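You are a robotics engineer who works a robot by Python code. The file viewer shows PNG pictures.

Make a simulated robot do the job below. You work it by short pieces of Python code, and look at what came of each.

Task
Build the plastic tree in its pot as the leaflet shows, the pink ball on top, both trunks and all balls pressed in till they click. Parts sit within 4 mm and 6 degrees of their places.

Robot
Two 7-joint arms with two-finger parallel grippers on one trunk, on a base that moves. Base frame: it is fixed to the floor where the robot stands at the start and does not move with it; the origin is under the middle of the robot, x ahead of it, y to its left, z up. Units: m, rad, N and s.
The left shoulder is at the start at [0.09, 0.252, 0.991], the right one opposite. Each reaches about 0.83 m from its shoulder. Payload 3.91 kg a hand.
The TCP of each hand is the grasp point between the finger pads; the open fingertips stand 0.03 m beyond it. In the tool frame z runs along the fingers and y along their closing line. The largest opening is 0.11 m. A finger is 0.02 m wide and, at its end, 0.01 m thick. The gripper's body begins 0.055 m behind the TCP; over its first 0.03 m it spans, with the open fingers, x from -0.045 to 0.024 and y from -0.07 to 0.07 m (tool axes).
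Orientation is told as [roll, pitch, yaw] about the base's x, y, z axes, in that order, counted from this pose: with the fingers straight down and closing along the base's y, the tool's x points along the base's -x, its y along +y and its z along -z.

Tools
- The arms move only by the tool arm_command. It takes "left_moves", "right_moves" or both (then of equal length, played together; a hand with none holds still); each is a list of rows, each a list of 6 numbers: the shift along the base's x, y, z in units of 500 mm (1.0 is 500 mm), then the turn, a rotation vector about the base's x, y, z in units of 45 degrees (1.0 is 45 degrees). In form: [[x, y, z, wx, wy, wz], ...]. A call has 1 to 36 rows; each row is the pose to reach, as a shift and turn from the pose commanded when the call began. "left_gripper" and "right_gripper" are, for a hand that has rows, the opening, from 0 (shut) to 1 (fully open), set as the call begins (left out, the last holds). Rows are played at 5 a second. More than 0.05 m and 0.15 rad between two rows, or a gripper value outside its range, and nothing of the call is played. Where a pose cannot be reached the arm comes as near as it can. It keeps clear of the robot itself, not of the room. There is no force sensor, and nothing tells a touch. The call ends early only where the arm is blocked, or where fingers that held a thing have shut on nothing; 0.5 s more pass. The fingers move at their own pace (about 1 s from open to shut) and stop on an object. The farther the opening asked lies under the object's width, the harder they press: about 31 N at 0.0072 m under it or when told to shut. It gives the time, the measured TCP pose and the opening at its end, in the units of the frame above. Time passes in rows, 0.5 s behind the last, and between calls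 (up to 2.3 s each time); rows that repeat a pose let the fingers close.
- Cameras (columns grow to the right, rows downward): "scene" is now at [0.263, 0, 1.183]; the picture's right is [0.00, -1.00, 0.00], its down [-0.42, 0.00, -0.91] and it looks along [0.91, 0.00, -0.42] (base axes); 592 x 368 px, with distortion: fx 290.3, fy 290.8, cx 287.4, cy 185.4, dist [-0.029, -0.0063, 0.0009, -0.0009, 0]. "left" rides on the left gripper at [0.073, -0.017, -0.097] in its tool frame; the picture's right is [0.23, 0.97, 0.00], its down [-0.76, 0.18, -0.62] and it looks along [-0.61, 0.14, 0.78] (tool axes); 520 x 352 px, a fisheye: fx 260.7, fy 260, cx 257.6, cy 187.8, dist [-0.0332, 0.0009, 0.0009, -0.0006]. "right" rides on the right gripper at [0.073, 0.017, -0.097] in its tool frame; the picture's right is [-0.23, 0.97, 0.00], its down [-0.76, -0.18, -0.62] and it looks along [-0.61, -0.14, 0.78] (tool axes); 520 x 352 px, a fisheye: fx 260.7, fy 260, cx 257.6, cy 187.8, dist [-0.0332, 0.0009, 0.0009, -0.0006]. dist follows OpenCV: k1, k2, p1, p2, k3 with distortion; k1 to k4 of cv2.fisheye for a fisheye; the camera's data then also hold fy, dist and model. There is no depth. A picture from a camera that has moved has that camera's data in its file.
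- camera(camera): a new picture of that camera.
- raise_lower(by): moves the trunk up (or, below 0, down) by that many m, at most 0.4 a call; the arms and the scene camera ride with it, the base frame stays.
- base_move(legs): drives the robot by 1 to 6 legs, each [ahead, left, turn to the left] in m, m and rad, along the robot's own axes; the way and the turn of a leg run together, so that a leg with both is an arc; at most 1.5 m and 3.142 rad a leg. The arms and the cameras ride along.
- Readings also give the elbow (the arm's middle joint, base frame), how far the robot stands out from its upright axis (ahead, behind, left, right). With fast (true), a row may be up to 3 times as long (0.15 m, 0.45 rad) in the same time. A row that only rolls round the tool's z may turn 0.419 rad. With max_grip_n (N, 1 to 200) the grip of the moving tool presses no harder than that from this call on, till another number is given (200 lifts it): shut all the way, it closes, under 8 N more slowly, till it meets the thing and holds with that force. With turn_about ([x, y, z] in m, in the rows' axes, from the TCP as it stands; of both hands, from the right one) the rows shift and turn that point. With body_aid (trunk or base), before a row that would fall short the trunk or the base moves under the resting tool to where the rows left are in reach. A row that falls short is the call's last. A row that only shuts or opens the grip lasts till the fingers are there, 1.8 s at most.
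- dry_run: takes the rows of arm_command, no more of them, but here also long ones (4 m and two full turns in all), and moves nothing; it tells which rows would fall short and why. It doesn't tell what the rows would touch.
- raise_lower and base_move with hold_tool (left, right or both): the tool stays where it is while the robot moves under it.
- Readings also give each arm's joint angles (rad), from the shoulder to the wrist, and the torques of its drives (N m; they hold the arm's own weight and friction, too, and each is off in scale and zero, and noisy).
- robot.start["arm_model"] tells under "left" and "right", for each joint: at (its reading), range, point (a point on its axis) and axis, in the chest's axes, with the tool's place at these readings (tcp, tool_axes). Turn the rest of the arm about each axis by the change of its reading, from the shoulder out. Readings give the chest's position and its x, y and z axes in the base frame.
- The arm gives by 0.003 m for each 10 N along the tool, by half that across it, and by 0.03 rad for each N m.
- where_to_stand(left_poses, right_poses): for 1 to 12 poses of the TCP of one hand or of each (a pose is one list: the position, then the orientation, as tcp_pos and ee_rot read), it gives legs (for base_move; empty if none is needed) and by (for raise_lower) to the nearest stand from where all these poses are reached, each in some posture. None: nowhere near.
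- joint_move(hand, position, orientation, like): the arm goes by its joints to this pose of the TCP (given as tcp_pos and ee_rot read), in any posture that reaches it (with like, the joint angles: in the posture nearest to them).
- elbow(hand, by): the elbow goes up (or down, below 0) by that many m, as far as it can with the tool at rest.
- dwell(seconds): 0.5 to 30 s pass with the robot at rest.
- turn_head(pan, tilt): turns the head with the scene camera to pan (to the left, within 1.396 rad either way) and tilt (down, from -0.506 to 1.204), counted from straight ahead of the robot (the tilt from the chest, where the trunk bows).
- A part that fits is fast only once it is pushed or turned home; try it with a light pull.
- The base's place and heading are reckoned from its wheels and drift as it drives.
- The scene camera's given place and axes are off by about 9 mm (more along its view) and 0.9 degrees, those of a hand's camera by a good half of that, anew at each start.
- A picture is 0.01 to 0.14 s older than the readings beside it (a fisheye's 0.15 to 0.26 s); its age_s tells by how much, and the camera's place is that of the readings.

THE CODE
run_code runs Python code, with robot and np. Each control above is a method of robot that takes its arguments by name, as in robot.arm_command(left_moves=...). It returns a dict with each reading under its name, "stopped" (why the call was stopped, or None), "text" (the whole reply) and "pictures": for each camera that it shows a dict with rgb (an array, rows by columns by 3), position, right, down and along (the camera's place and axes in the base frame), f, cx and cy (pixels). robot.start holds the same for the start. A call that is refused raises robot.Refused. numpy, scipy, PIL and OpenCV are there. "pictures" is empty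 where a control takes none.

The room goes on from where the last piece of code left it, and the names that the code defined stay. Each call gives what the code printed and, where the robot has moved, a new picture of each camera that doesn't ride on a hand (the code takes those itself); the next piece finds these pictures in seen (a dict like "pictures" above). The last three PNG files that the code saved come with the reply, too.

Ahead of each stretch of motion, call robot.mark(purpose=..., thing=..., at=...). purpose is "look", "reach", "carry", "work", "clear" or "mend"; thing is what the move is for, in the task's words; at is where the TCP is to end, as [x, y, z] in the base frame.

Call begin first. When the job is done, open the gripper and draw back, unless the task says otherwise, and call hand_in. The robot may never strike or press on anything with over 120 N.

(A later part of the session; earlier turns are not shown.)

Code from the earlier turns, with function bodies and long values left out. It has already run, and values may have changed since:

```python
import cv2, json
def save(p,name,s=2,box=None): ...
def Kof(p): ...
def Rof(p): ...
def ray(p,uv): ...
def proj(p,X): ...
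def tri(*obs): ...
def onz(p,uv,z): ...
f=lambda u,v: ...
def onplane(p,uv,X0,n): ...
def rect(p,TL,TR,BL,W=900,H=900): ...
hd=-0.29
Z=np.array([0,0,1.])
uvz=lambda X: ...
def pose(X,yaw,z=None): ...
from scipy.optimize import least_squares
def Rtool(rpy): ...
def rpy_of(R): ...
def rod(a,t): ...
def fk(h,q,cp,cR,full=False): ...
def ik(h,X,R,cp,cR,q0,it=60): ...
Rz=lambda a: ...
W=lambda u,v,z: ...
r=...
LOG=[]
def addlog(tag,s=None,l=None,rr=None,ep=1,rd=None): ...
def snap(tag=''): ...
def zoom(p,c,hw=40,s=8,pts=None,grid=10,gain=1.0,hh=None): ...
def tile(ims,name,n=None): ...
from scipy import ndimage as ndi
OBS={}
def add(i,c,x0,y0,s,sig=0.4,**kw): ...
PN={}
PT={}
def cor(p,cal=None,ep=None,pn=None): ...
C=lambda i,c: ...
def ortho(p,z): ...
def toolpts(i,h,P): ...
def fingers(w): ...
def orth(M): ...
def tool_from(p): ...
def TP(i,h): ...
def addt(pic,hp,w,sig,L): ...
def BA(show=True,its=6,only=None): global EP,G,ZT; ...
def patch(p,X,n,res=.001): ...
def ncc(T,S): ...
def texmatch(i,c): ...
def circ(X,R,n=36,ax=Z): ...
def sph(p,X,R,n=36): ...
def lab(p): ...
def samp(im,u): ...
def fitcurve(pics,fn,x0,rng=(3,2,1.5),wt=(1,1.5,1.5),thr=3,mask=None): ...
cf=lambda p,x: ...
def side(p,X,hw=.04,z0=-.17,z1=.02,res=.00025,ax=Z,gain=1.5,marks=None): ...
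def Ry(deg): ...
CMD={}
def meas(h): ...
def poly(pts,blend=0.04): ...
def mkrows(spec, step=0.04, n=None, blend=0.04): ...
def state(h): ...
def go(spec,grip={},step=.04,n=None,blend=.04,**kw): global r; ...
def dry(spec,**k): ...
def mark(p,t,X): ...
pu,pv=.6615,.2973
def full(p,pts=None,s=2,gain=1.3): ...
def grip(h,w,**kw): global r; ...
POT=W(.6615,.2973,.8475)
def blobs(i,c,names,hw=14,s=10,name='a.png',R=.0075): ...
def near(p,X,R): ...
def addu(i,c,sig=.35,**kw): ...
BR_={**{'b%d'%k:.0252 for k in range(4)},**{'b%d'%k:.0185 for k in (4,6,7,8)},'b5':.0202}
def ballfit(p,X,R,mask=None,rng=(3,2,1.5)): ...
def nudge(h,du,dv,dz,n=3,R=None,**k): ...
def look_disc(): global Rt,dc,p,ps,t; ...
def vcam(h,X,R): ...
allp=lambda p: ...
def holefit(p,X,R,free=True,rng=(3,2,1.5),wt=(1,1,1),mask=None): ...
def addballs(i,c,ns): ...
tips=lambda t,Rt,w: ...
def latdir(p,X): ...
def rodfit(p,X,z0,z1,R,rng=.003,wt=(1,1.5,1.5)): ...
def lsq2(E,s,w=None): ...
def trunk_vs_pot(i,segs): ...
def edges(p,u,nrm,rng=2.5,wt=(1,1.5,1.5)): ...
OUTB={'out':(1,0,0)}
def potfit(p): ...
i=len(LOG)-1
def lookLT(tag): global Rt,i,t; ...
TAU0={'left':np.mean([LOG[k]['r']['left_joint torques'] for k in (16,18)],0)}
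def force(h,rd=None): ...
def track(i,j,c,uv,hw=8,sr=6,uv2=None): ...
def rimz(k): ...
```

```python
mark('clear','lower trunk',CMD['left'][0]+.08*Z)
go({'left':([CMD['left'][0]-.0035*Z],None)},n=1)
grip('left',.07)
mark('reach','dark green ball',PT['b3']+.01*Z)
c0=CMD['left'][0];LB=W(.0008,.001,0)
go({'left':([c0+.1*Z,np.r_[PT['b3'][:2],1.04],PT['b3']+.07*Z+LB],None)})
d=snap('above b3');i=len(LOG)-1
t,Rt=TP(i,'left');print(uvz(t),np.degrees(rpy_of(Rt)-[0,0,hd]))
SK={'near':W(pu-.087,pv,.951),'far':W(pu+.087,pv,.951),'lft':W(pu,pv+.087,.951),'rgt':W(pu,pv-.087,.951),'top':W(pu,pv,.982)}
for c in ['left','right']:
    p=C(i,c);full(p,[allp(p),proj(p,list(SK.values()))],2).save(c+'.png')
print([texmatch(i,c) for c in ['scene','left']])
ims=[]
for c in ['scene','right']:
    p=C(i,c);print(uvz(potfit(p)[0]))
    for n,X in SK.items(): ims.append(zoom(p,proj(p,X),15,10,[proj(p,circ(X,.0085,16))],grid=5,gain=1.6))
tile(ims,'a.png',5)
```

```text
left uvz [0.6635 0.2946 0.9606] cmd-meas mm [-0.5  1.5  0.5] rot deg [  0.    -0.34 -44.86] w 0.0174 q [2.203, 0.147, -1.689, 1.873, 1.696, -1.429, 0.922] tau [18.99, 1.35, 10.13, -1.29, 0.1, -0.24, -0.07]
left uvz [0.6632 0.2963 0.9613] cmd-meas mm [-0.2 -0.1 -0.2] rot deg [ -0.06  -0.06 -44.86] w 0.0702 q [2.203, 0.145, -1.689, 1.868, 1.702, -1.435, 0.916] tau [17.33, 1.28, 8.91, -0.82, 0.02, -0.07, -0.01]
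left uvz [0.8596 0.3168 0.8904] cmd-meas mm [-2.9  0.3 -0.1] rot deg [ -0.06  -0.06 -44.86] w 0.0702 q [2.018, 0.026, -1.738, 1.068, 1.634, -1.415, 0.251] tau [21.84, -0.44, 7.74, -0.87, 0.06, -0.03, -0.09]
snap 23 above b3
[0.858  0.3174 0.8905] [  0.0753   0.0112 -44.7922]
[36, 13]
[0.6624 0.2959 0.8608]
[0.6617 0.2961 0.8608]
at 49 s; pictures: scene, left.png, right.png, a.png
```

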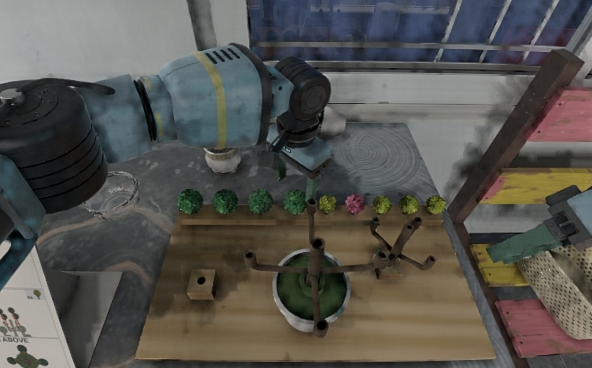

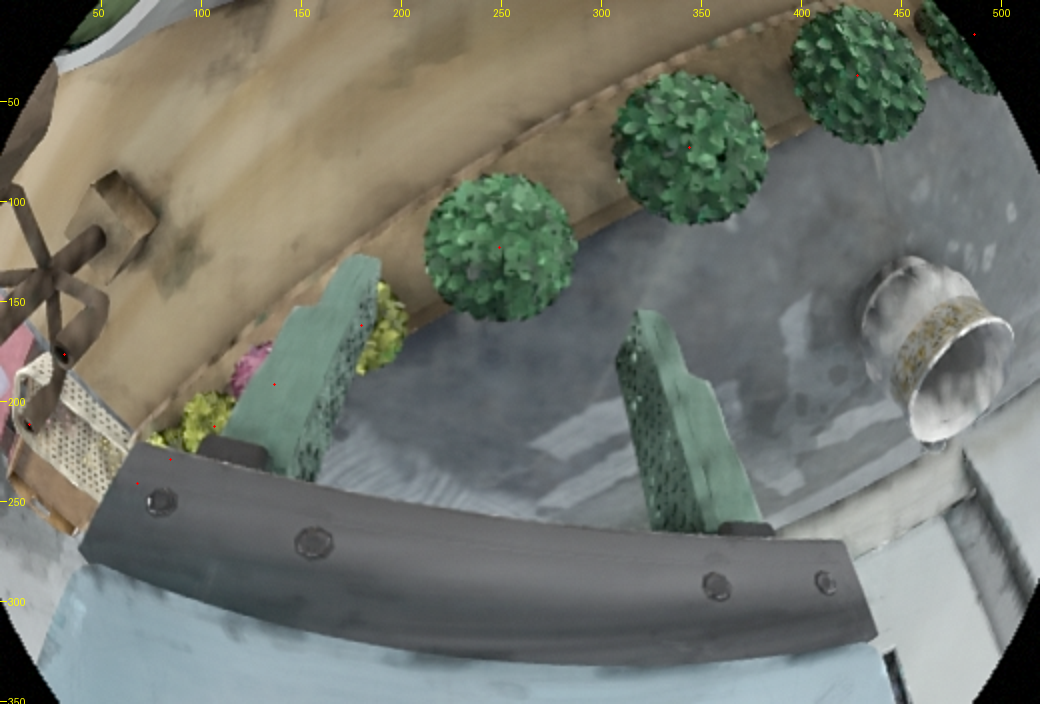

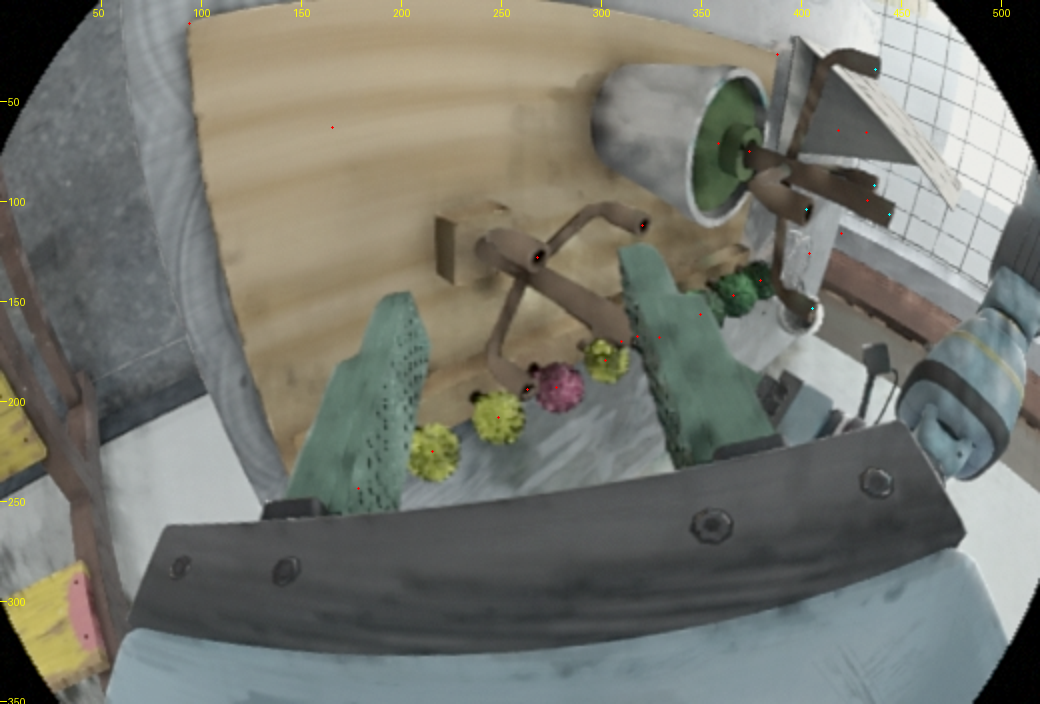

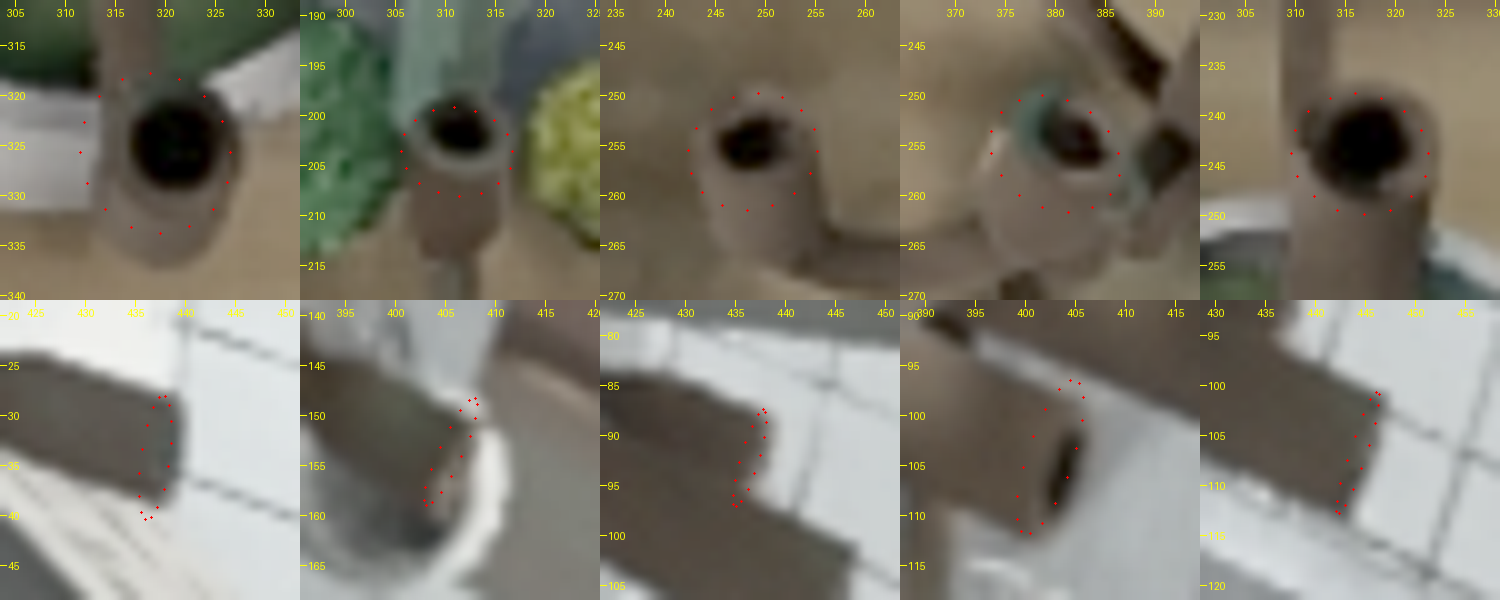

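```python
addu(23,'scene',near=(320.8,325),far=(311.5,201.6),lft=(248.7,254.7),rgt=(381.6,254.4),top=(317,243.4))
addu(23,'right',.5,near=(438.3,33.5),far=(405.8,155.7),lft=(437.2,92.2),rgt=(403.8,105.7),top=(445,107))
for c,n,R in [('right','Ub',.0032),('right','Ua',.0032)]:
    p=C(23,c);X,R,e=holefit(p,PT[n],R);OBS[(n,23,c)]=(proj(p,X),.35)
addballs(23,'right',[4,5,6,7]);addballs(23,'left',[1,2,3]);addballs(23,'scene',[0,1,2,4,5,6,7,8])
add(23,'left',0,0,2,.7,Ud=(62,355),Uc=(27,425))
PNS=np.r_[[.0009]*3,[.002]*3]
BA(False,only=list(SK)+['b%d'%k for k in range(9)]);print({k:(v*1000).round(1) for k,v in PN.items() if k[0]==23})
t,Rt=TP(23,'left');print(uvz(t),uvz(PT['b3']-t))
```

```text
b4 0.0186 0.1; b5 0.0196 0.2; b6 0.0192 0.37; b7 0.0193 0.29; 
b1 0.0263 0.42; b2 0.0261 0.53; b3 0.026 0.54; 
b0 0.0258 0.12; b1 0.0262 0.13; b2 0.0257 0.2; b4 0.0186 0.22; b5 0.0201 0.1; b6 0.019 0.19; b7 0.0191 0.12; b8 0.0189 0.11; 
scene [-4.5  3.3 -3.3 -7.5  4.  -2.2] [0.6 1.  0.9 1.1 1.3 1. ]
left [ 3.9 -2.2  0.6 -2.6 -4.   2. ] [0.2 0.7 0.8 1.4 1.2 1.2]
right [-1.3  1.4  4.   0.1  4.4 -7.2] [0.3 0.7 0.8 1.5 1.4 1.2]
ep [-0.0064 -0.0022  0.0104] G [0.0096 0.0011 0.0292] ZT [0.7512] 0.001043357100853805
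b0 [0.8558 0.5378 0.8203] [0.8 0.6 1.2]
b1 [0.8561 0.4638 0.8202] [0.7 0.5 1.2]
b2 [0.8557 0.3899 0.8205] [0.7 0.5 1.1]
b3 [0.856  0.3159 0.8206] [0.6 0.5 1.1]
b4 [0.8565 0.2482 0.8134] [0.6 0.5 1. ]
b5 [0.8565 0.1898 0.8141] [0.6 0.5 1. ]
b6 [0.8564 0.1317 0.8131] [0.6 0.6 1. ]
b7 [0.8561 0.0737 0.8134] [0.7 0.6 1. ]
b8 [0.8549 0.016  0.8139] [0.9 1.  1.4]
far [0.7517 0.2961 0.9518] [0.9 0.7 1.3]
lft [0.6623 0.384  0.9515] [0.9 0.7 1.5]
near [0.5746 0.2949 0.9524] [0.6 0.7 1.3]
rgt [0.6626 0.2077 0.9527] [0.6 0.7 1.1]
top [0.662  0.2961 0.9822] [0.7 0.7 1.3]
{(23, 'left'): array([ 0.1, -0.2,  0.4, -1.2, -0.8,  0.4]), (23, 'right'): array([-0.3,  0. ,  0.9,  0.4, -0.6,  0.7]), (23, 'scene'): array([ 0. ,  0.3, -0.5,  0.5,  0.8, -0.8])}
[0.8581 0.3173 0.8902] [-0.0021 -0.0014 -0.0696]
at 49 s; pictures: none, as the robot has not moved
```

```python
def ball_in_hand(i,h,R,z=None,guess=None):
    # ball centre in tool frame; z (tool) fixed if given
    p=C(i,h);t,Rt=TP(i,h);g=np.array([0,0,.01]) if guess is None else np.array(guess,float)
    def m(p,u):
        c=(sph(p,t+Rt@g,R,120)-t)@Rt;return (np.abs(c[:,1])<R*.88)|(c[:,0]>.011)
    wt={'out':(0,2,-.5)} if R>.022 else {'out':(0,.8,-1.6)} if R<.0196 else {'out':(0,-2,0)}
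    if z is None: x,e=fitcurve([p],lambda p,x:sph(p,t+Rt@x,R,120),g,rng=(7,4,3),wt=wt,mask=m);return x,R,e
    x,e=fitcurve([p],lambda p,x:sph(p,t+Rt@np.r_[x[:2],z],x[2],120),np.r_[g[:2],R],rng=(7,4,3),wt=wt,mask=m);return np.r_[x[:2],z],x[2],e
def at_ball(h,n,R):
    global i,t,Rt,bh
    d=snap('at '+n);i=len(LOG)-1;t,Rt=TP(i,h);p=C(i,h)
    print(ball_in_hand(i,h,R));bh,R_,e=ball_in_hand(i,h,R,z=t[2]-PT[n][2]);print('ball in tool mm',bh*1000,R_,e,'by readings',1000*Rt.T@(PT[n]-t))
    zoom(p,(257,165),110,4,[proj(p,sph(p,t+Rt@bh,R_,60))],hh=90,gain=1.3).save('a.png')
go({'left':([CMD['left'][0]+PT['b3']+.010*Z-t],None)},step=.022)
at_ball('left','b3',.026)
```

```text
left uvz [0.8564 0.3154 0.8305] cmd-meas mm [-1.8  0.3  0.2] rot deg [ -0.06   0.   -44.86] w 0.0702 q [1.932, 0.0, -1.798, 1.014, 1.599, -1.325, 0.236] tau [21.96, -0.68, 7.21, 0.5, 0.03, 0.1, -0.03]
snap 24 at b3
(array([-0.    , -0.0007,  0.0092]), 0.026, np.float64(0.63))
ball in tool mm [ 0.6593 -0.8772  8.2301] 0.02572949260276637 0.66 by readings [-0.9012 -0.6635  8.2291]
at 50 s; pictures: scene, a.png
```

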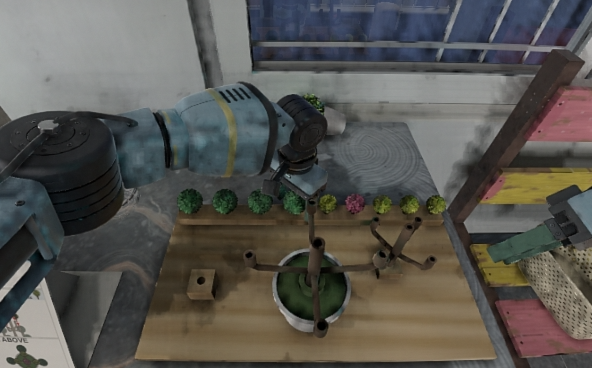

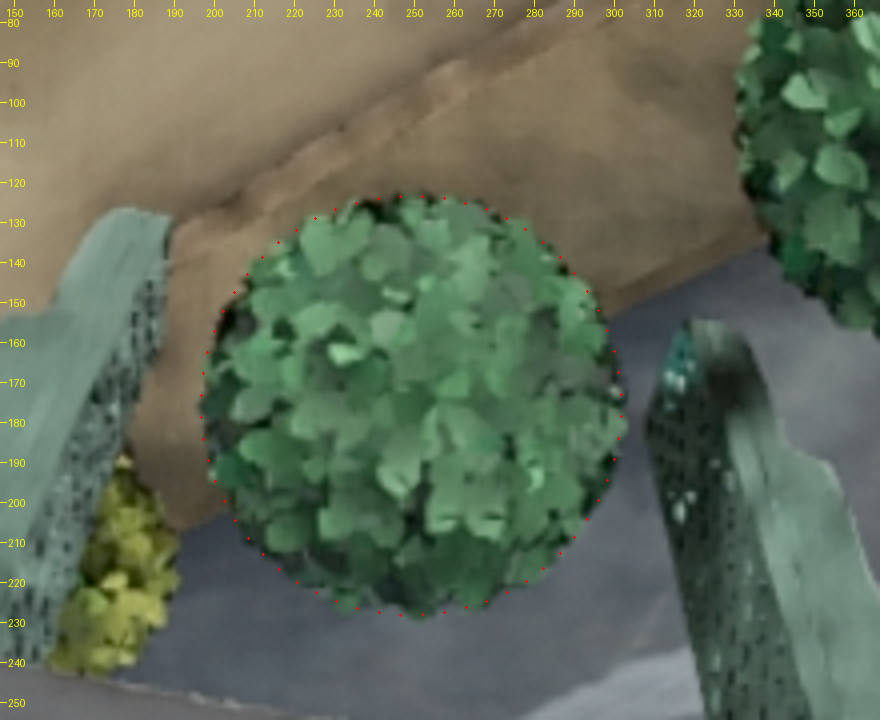

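```python
def ball_motion(i,j,h,bh,R):
    p=C(i,h);t,Rt=TP(i,h);X=t+Rt@bh
    def g(k):
        a=np.log(LOG[k][h]['rgb'].astype(np.float32).mean(2)+15);a=ndi.gaussian_filter(a,.7)-ndi.gaussian_filter(a,4);a/=np.sqrt(ndi.gaussian_filter(a*a,5))+.02;return np.clip(128+45*a,0,255).astype(np.uint8)
    u=np.concatenate([proj(p,sph(p,X,R*s,n)) for s,n in [(.15,5),(.3,9),(.45,14),(.6,18),(.72,24),(.82,28)]]).astype(np.float32)
    v,st,er=cv2.calcOpticalFlowPyrLK(g(i),g(j),u,None,winSize=(11,11),maxLevel=1);ok=st.ravel()>0
    dd=ray(p,u);oc=p['position']-X;b=dd@oc;P=p['position']+dd*(-b-np.sqrt(b*b-oc@oc+(R*.97)**2))[:,None]
    Q=(P-X)@Rt
    o=least_squares(lambda x:(proj(p,X+(Q@cv2.Rodrigues(x[3:])[0].T+x[:3])@Rt.T)-v)[ok].ravel(),np.zeros(6),loss='cauchy',f_scale=.3,x_scale=[.001]*3+[.03]*3)
    print('ball moved in hand mm',(o.x[:3]*1000).round(2),'deg',np.degrees(o.x[3:]).round(2),'res',np.median(np.abs(o.fun)).round(2));return o.x
def close_on(h,dy):
    go({h:([CMD[h][0]+CMD[h][1][:,1]*dy+1e-6*Z],None)},{h:0},n=1,max_grip_n=200)
    if r[h+'_width']>BR_[cur]*2+.002: grip(h,0)
cur='b3';i0=i;bh0=np.array([0.0003,-.0008,.009])
go({'left':([CMD['left'][0]+CMD['left'][1][:,1]*-.0011],None)},n=1)
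grip('left',0)
d=snap('gripped');ball_motion(i0,len(LOG)-1,'left',bh0,.026)
sk='far'
mark('carry','dark green ball',PT[sk]+.045*Z)
c0=CMD['left'][0];end=PT[sk]+.091*Z+W(-.0003,.0005,0)
go({'left':([np.r_[c0[:2],1.055],end],None)},blend=.06)
TAU0['left']=np.array(r['left_joint torques'])
d=snap('over '+sk);i=len(LOG)-1;t,Rt=TP(i,'left');print(uvz(t));mo=ball_motion(i0,i,'left',bh0,.026);bh=bh0+mo[:3]
p=C(i,'left');zoom(p,(257,150),90,5,[proj(p,sph(p,t+Rt@bh,.026,60)),proj(p,circ(PT[sk],.0085))],hh=80,gain=1.3).save('a.png')
tile([side(C(i,c),t+Rt@bh,.035,-.12,.04,res=.0002) for c in ['left','right','scene']],'b.png')
```

```text
left uvz [0.8547 0.3138 0.8311] cmd-meas mm [-0.9  1.1 -0.4] rot deg [ -0.06  -0.06 -44.86] w 0.0702 q [1.934, 0.0, -1.796, 1.019, 1.599, -1.325, 0.241] tau [22.22, -1.64, 7.3, -0.57, -0.12, -0.12, -0.05]
left uvz [0.8547 0.3138 0.8311] cmd-meas mm [-0.9  1.1 -0.4] rot deg [ -0.06  -0.06 -44.86] w 0.0502 q [1.934, 0.0, -1.796, 1.021, 1.599, -1.325, 0.241] tau [21.88, -0.7, 7.61, -0.77, 0.09, -0.1, -0.06]
snap 25 gripped
ball moved in hand mm [0.4  1.12 0.04] deg [0.11 0.64 0.03] res 0.41
left uvz [0.7523 0.2982 1.0439] cmd-meas mm [-0.9 -1.5 -1.1] rot deg [  0.    -0.06 -44.86] w 0.0502 q [2.286, 0.12, -1.59, 1.508, 1.817, -1.599, 0.602] tau [18.94, 1.73, 9.65, -1.26, 0.18, 0.01, -0.11]
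snap 26 over far
[0.7523 0.2977 1.0451]
ball moved in hand mm [-0.25  1.07  0.48] deg [0.36 0.12 0.32] res 0.59
at 55 s; pictures: scene, a.png, b.png
```

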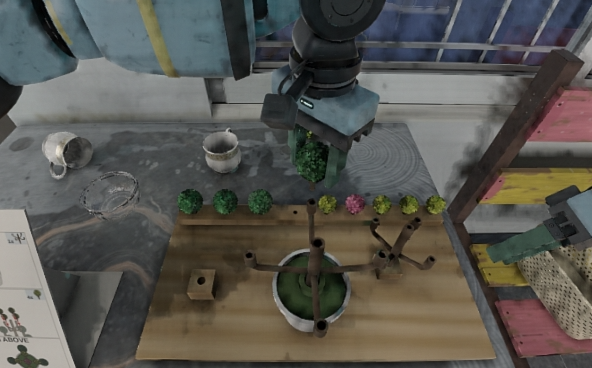

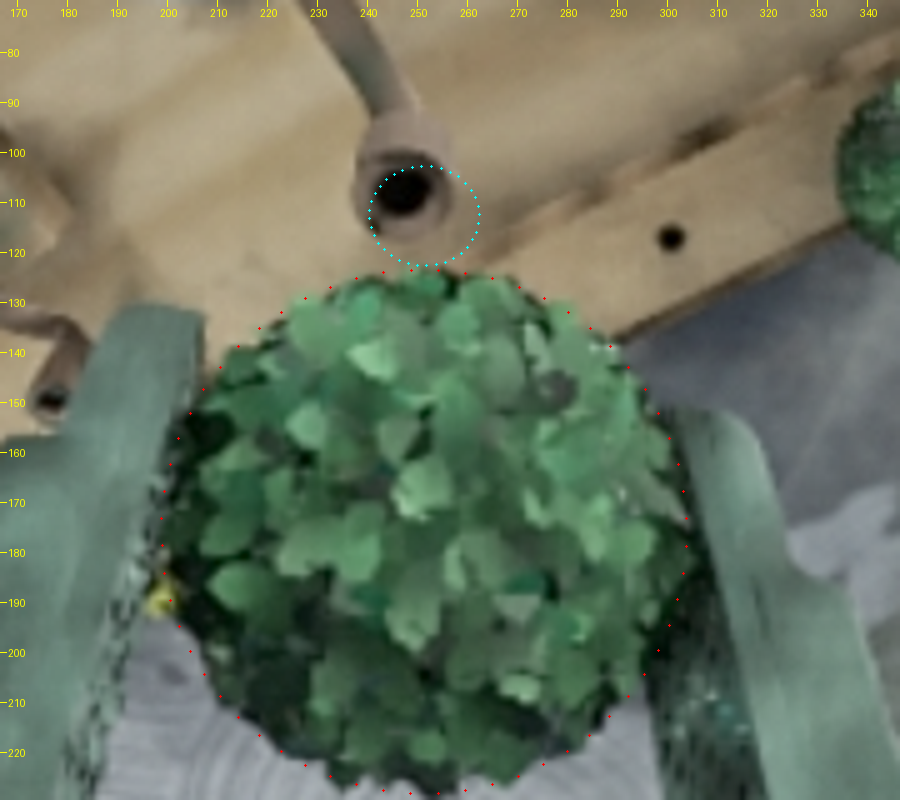

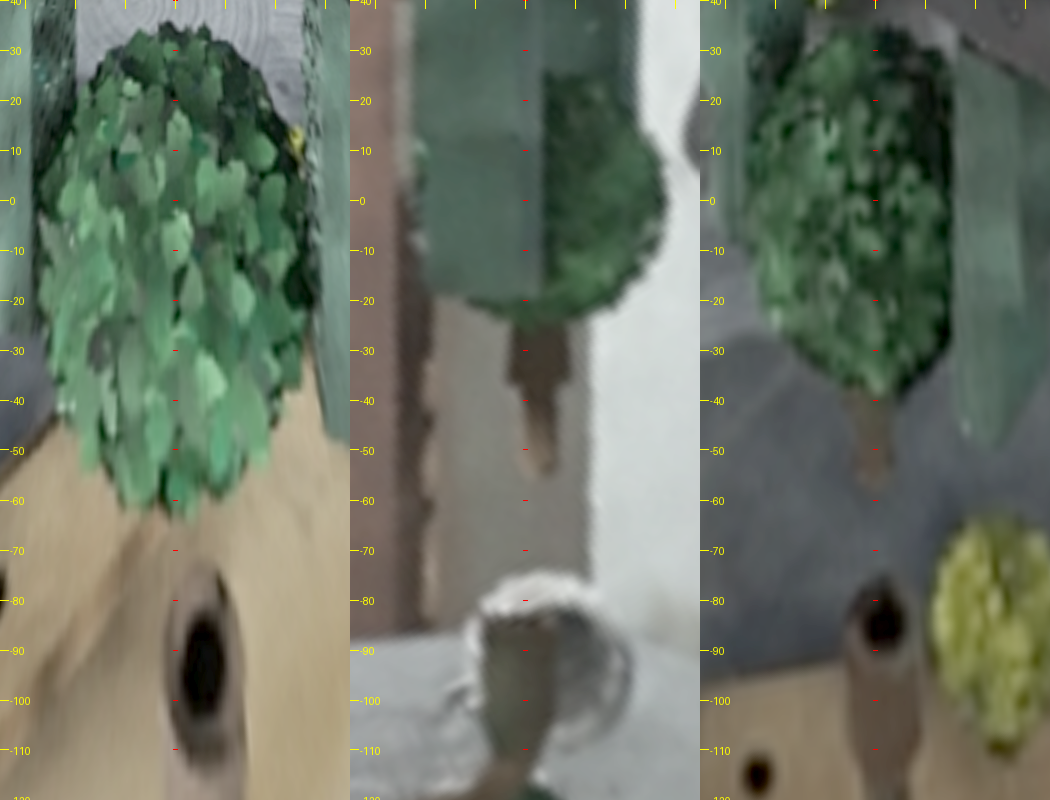

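```python
d=snap('again');i=len(LOG)-1;t,Rt=TP(i,'left');print(uvz(t),[LOG[k][c]['age_s'] for k in (26,27) for c in ['left','right','scene']])
tile([side(C(i,c),t+Rt@bh,.035,-.12,.04,res=.0002) for c in ['left','right','scene']],'b.png')
print(track(26,27,'left',(247,108)),track(26,27,'scene',(311,165)))
for k in [23,24,25,26]: print(LOG[k]['r']['chest position'],LOG[k]['r']['chest axes'][0],LOG[k]['right']['position'],LOG[k]['right']['along'],LOG[k]['r']['time'])
```

```text
snap 27 again
[0.7523 0.2977 1.0451] [0.225, 0.246, 0.072, 0.225, 0.246, 0.072]
(array([-0.02, -0.  ]), 1.0) (array([ 0., -0.]), 1.0)
[0.4079, 0.2219, 1.1471] [0.8568, -0.2523, -0.4496] [ 0.5556 -0.2129  1.0297] [ 0.7453  0.3181 -0.586 ] 48.9
[0.4083, 0.2228, 1.1455] [0.8562, -0.252, -0.451] [ 0.5557 -0.213   1.0297] [ 0.7452  0.3181 -0.5861] 50.2
[0.4084, 0.2229, 1.1455] [0.8562, -0.2521, -0.4509] [ 0.5557 -0.2129  1.0296] [ 0.7452  0.3181 -0.5861] 51.8
[0.408, 0.2218, 1.1462] [0.857, -0.2523, -0.4493] [ 0.5557 -0.2129  1.0295] [ 0.7452  0.3182 -0.5861] 54.6
at 55 s; pictures: b.png
```

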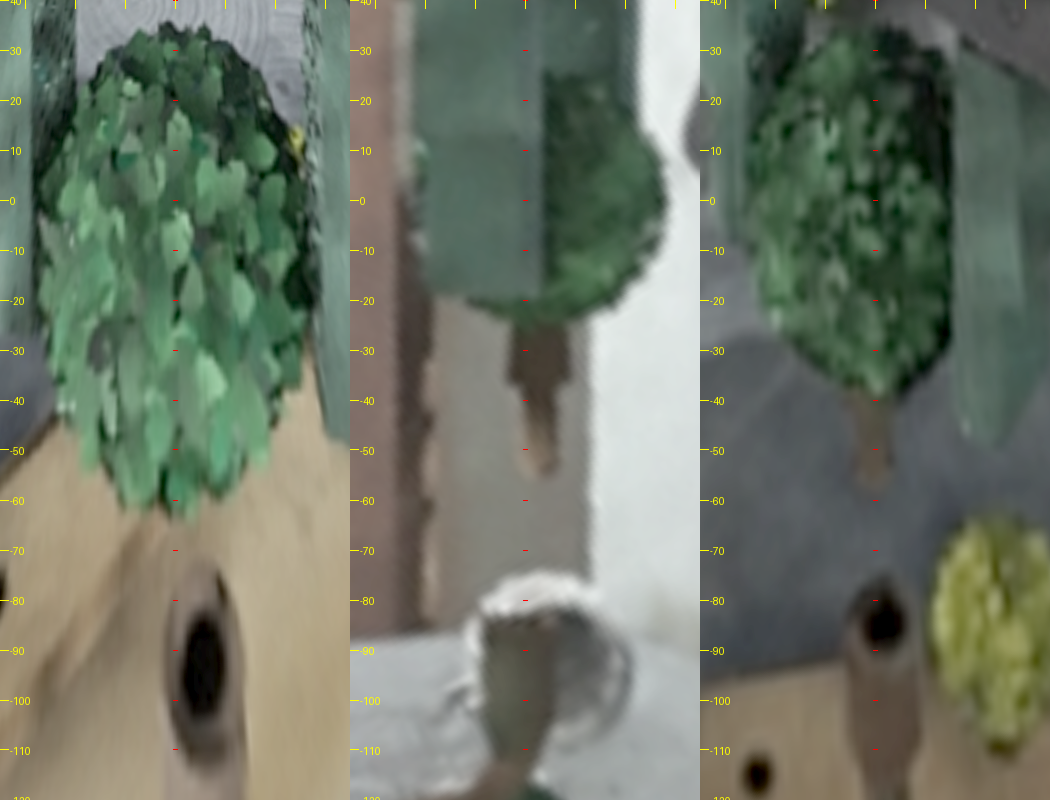

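```python
_mk=mkrows
TAIL=True
def mkrows(spec,step=.04,n=None,blend=.04):
    rows=_mk(spec,step,n,blend)
    if not TAIL or len(next(iter(rows.values())))<2: return rows
    for h,a in rows.items(): rows[h]=np.vstack([a[:-1],a[-1]+.06*(a[-2]-a[-1]),a[-1]])
    return rows
def sides(h,tag,z0=-.1,z1=.01,hw=.025,res=.000125,cams=('left','right','scene')):
    global i,t,Rt,X
    d=snap(tag);i=len(LOG)-1;t,Rt=TP(i,h);X=t+Rt@bh;print('ball',uvz(X),'socket-ball',1000*uvz(PT[sk]-X))
    for c in cams: print(c,'e',uvz(latdir(C(i,c),X))[:2].round(2),end='  ')
    print();tile([side(C(i,c),X,hw,z0,z1,res=res) for c in cams],'b.png')
c0=CMD['left'][0];dl=W(-.0006,-.0013,0)
go({'left':([c0+dl-.008*Z,c0+dl-.021*Z],None)},n=3,blend=.004)
TAU0['left']=np.array(r['left_joint torques'])
sides('left','hover')
```

```text
left uvz [0.7526 0.2953 1.0228] cmd-meas mm [-1.7  0.  -1. ] rot deg [ -0.06  -0.06 -44.86] w 0.0502 q [2.25, 0.119, -1.609, 1.525, 1.782, -1.569, 0.614] tau [18.91, 1.77, 9.05, -0.94, 0.01, 0.04, -0.02]
snap 28 hover
ball [0.752  0.2954 1.0149] socket-ball [ -0.2586   0.7864 -63.0997]
left e [-0.56 -0.83]  right e [ 0.91 -0.41]  scene e [-0.14 -0.99]
at 56 s; pictures: scene, b.png
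```

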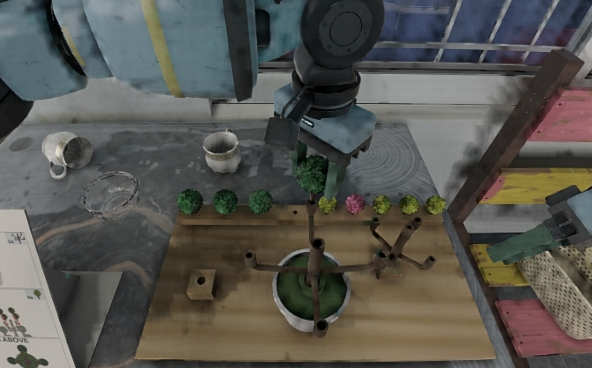

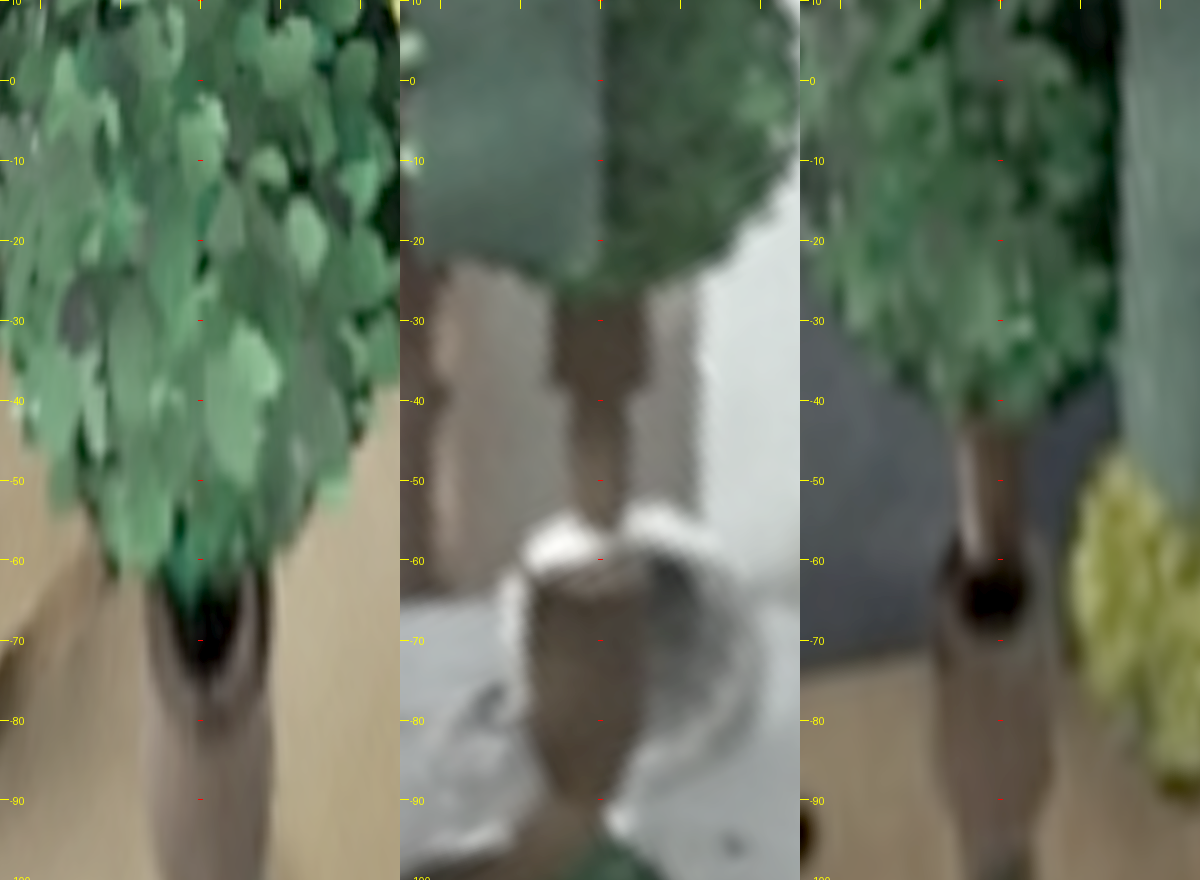

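```python
def insert(h,du,dv,dz,first=2.):
    global r
    dl=W(du,dv,0)/1000;n=int(np.ceil((dz-first)/4.))
    zs=np.r_[first*.5,first,first+(dz-first)*np.sin(np.arange(1,n+2)/(n+1)*np.pi/2)**1.4]
    rows=[list(np.r_[(dl-z/1000*Z)/.5,0,0,0]) for z in zs]
    r=robot.arm_command(**{h+'_moves':[[float(v) for v in w] for w in rows]})
    CMD[h]=(CMD[h][0]+dl-dz/1000*Z,CMD[h][1])
    if r['stopped']: print('!!',r['stopped']);CMD[h]=meas(h)
    state(h);return force(h)
mark('work','dark green ball',PT[sk]+.045*Z)
insert('left',-1.5,-.2,20)
sides('left','in');ball_motion(28,i,'left',bh,.026)
```

```text
left uvz [0.751  0.2958 1.0014] cmd-meas mm [-1.6 -0.7  0.4] rot deg [  0.     0.   -44.86] w 0.0502 q [2.217, 0.117, -1.627, 1.539, 1.751, -1.545, 0.628] tau [19.15, 0.39, 9.66, -0.89, 0.01, 0.28, -0.1]
force on hand (u,v,z) [ 0.1  1.6 -0.6]
snap 29 in
ball [0.7508 0.2949 0.9928] socket-ball [  0.8905   1.2746 -41.0438]
left e [-0.56 -0.83]  right e [ 0.91 -0.41]  scene e [-0.14 -0.99]  
ball moved in hand mm [-0.05  0.02  0.13] deg [ 0.03  0.22 -0.09] res 0.18
at 58 s; pictures: scene, b.png
```

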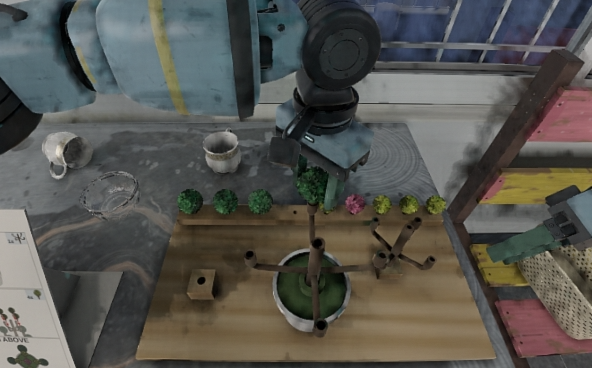

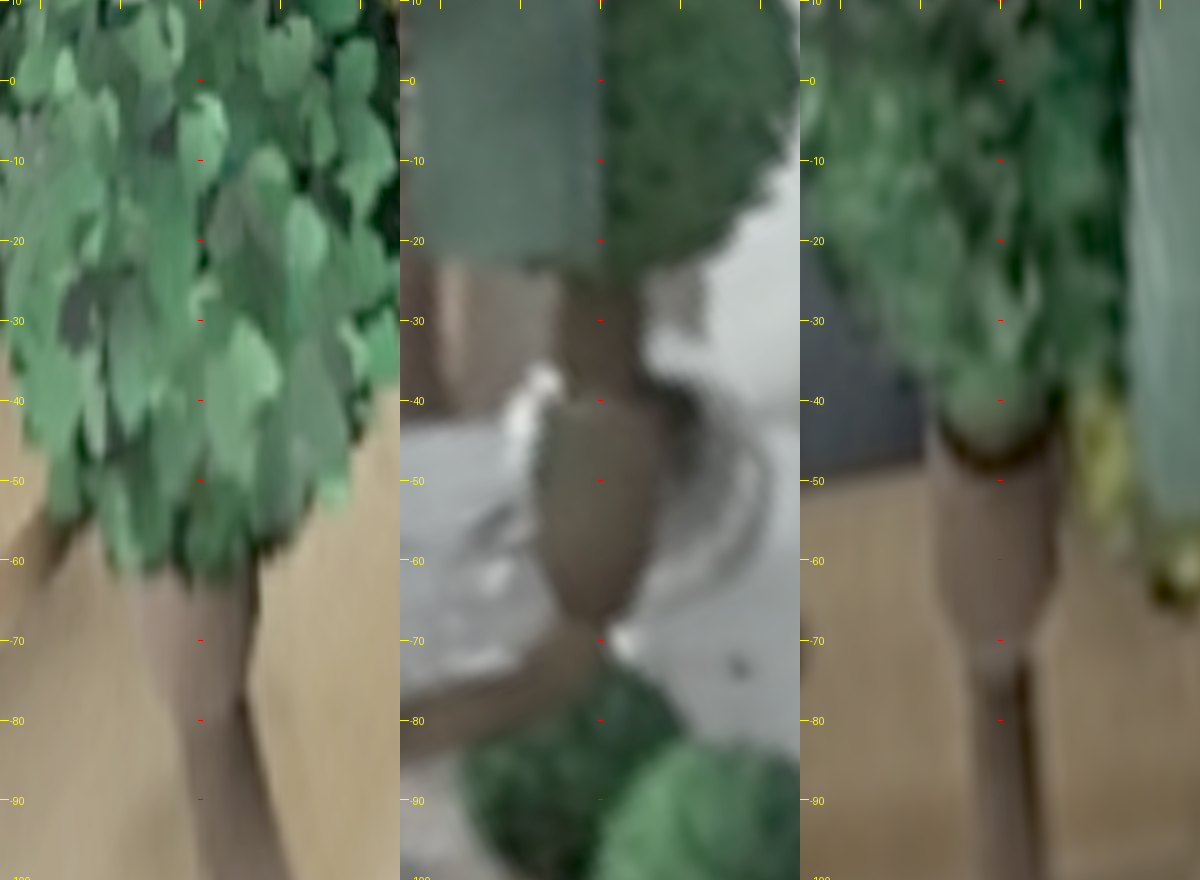

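```python
def tilt(a,b):
    print('right: near tip',track(a,b,'right',(436,33),6),'leaflet',track(a,b,'right',(399,22),6),track(a,b,'right',(476,98),6),'| scene: near',track(a,b,'scene',(320.8,325),6),'block',track(a,b,'scene',(201,285)))
nudge('left',0,0,-6,n=3);force('left')
sides('left','press');ball_motion(28,i,'left',bh,.026);tilt(29,i)
```

```text
left uvz [0.7505 0.2947 1.0003] cmd-meas mm [-1.1  0.4 -4.5] rot deg [  0.11  -0.23 -44.81] w 0.0502 q [2.213, 0.119, -1.628, 1.543, 1.742, -1.538, 0.63] tau [14.76, 0.58, 7.0, -0.79, 0.03, 0.31, -0.11]
force on hand (u,v,z) [-0.1  1.7  8.5]
snap 30 press
ball [0.7507 0.2952 0.9903] socket-ball [  1.0486   0.9061 -38.5154]
left e [-0.56 -0.83]  right e [ 0.91 -0.41]  scene e [-0.14 -0.99]  
ball moved in hand mm [-0.04 -0.01 -0.03] deg [ 0.12 -0.14  0.13] res 0.19
right: near tip (array([-0.08,  0.28]), 0.97) leaflet (array([-0.01, -0.02]), 1.0) (array([-0.  , -0.03]), 0.99) | scene: near (array([-0.62, -1.04]), 0.92) block (array([0.09, 0.03]), 0.98)
at 59 s; pictures: scene, b.png
```

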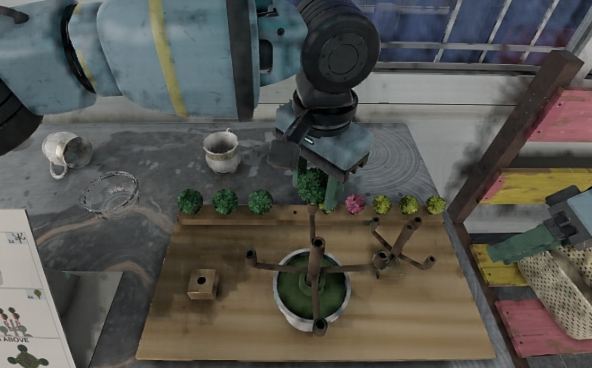

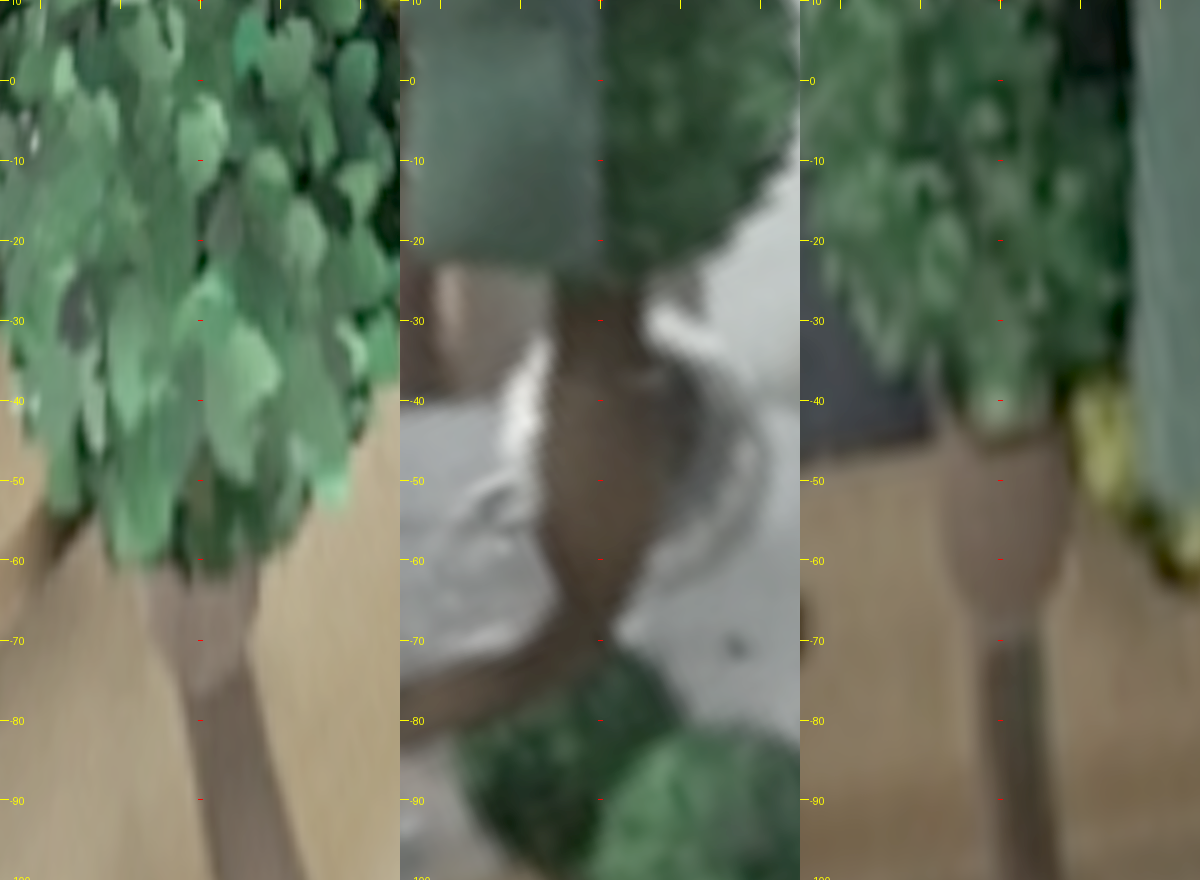

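```python
nudge('left',0,0,5.3,n=2);force('left')
sides('left','pull');ball_motion(28,i,'left',bh,.026);tilt(29,i)
```

```text
left uvz [0.7502 0.2947 1.0005] cmd-meas mm [-0.9  0.4  0.6] rot deg [  0.23   0.   -44.98] w 0.0502 q [2.225, 0.117, -1.646, 1.545, 1.758, -1.525, 0.627] tau [20.31, 0.95, 10.05, -2.61, -0.02, 0.32, -0.07]
force on hand (u,v,z) [-0.9  1.5 -2.8]
snap 31 pull
ball [0.7496 0.2952 0.9915] socket-ball [  2.1261   0.8972 -39.6978]
left e [-0.56 -0.83]  right e [ 0.91 -0.41]  scene e [-0.14 -0.99]  
ball moved in hand mm [-0.07  0.   -0.1 ] deg [ 0.1  -0.61  0.04] res 0.28
right: near tip (array([0.07, 0.3 ]), 0.97) leaflet (array([0.  , 0.02]), 1.0) (array([-0.01, -0.03]), 0.99) | scene: near (array([-0.72, -0.09]), 0.97) block (array([-0.02,  0.1 ]), 1.0)
at 59 s; pictures: scene, b.png
```

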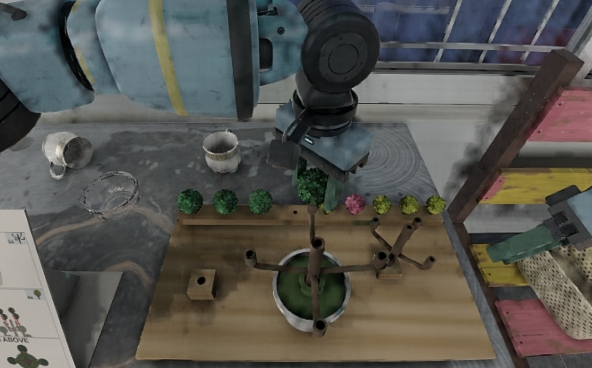

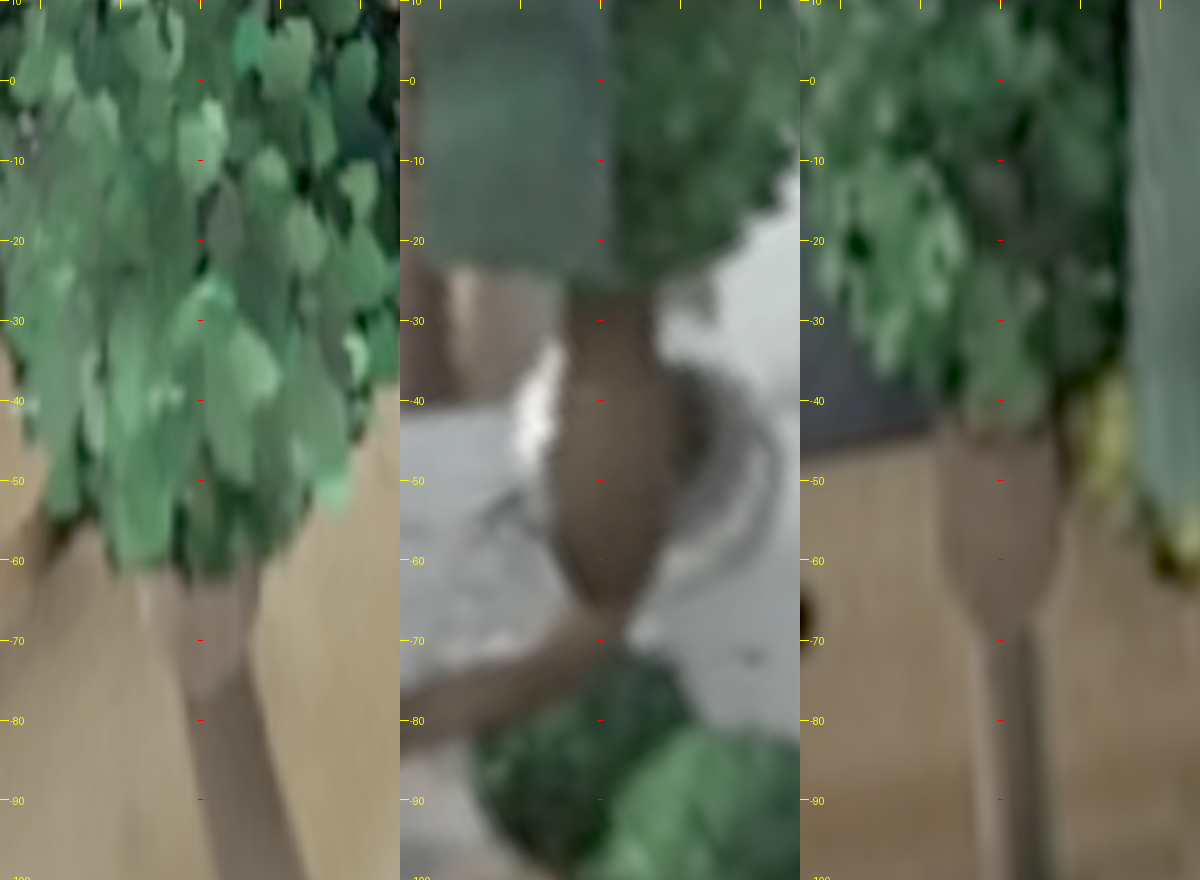

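```python
nudge('left',0,0,1.3,n=2);force('left')
sides('left','pull2');ball_motion(28,i,'left',bh,.026);tilt(29,i)
def ballpos(k,h): t,Rt=TP(k,h);return t+Rt@bh
tile([side(C(k,c),ballpos(k,'left'),.015,-.095,-.02,res=.00015) for c in ['right','left'] for k in range(29,i+1)],'b.png',8)
```

```text
left uvz [0.7503 0.2948 1.0007] cmd-meas mm [-1.   0.4  1.7] rot deg [  0.23   0.06 -44.86] w 0.0502 q [2.225, 0.117, -1.646, 1.545, 1.756, -1.527, 0.628] tau [23.52, 2.3, 11.1, -1.74, -0.08, 0.05, -0.03]
force on hand (u,v,z) [-0.7 -0.2 -8.5]
snap 32 pull2
ball [0.7498 0.2953 0.9918] socket-ball [  1.9139   0.8205 -39.998 ]
left e [-0.56 -0.83]  right e [ 0.91 -0.41]  scene e [-0.14 -0.99]  
ball moved in hand mm [ 0.13 -0.03 -0.14] deg [ 0.17 -0.35 -0.  ] res 0.32
right: near tip (array([-0.07,  0.19]), 0.98) leaflet (array([ 0.02, -0.05]), 1.0) (array([-0.01, -0.06]), 0.99) | scene: near (array([-0.81, -0.18]), 0.95) block (array([-0.24,  0.28]), 0.95)
at 60 s; pictures: scene, b.png
```

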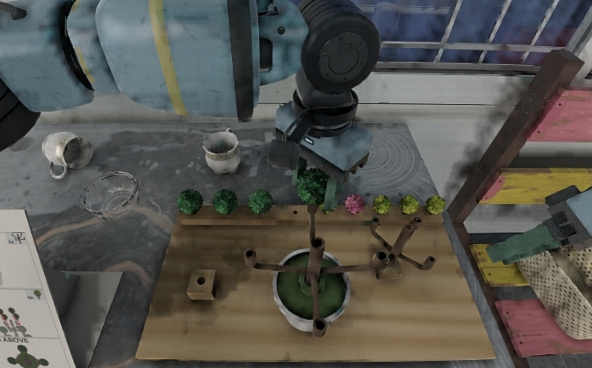

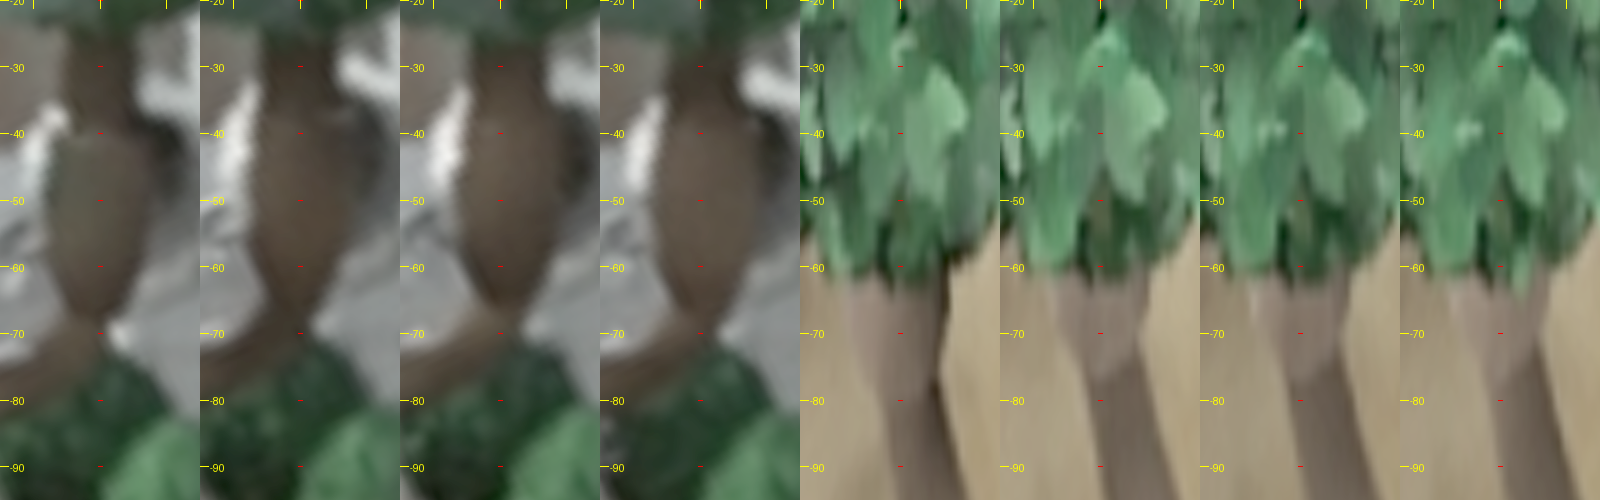

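```python
def release(h,w,thing,dz=-1.5):
    mark('clear',thing,CMD[h][0]+.06*Z)
    go({h:([CMD[h][0]+dz/1000*Z],None)},{h:w},n=1)
    if r[h+'_width']<w-.008: grip(h,w)
GOFF=W(-.002,-.0008,.010)
release('left',.07,'dark green ball')
cur='b2';tg=PT[cur]+GOFF
mark('reach','dark green ball',tg)
c0=CMD['left'][0]
go({'left':([c0+.08*Z,np.r_[tg[:2],1.05],tg],None)})
at_ball('left',cur,.026)
```

```text
left uvz [0.7501 0.293  1.0002] cmd-meas mm [-0.8  2.1  0.7] rot deg [  0.23  -0.06 -44.86] w 0.0702 q [2.227, 0.115, -1.644, 1.543, 1.756, -1.529, 0.63] tau [18.72, 1.58, 8.84, -0.92, -0.02, 0.05, -0.09]
left uvz [0.8536 0.3879 0.831 ] cmd-meas mm [ 0.1  1.3 -0.5] rot deg [  0.17   0.11 -44.92] w 0.0702 q [1.939, 0.22, -1.773, 1.237, 1.548, -1.33, 0.243] tau [21.56, -0.67, 7.66, -0.16, 0.02, 0.07, -0.04]
snap 33 at b2
(array([-0.0021,  0.0037,  0.0123]), 0.026, np.float64(0.81))
ball in tool mm [-0.2375  3.2748 10.4651] 0.025134881851222726 1.01 by readings [-2.2356  4.6076 10.472 ]
at 64 s; pictures: scene, a.png
```

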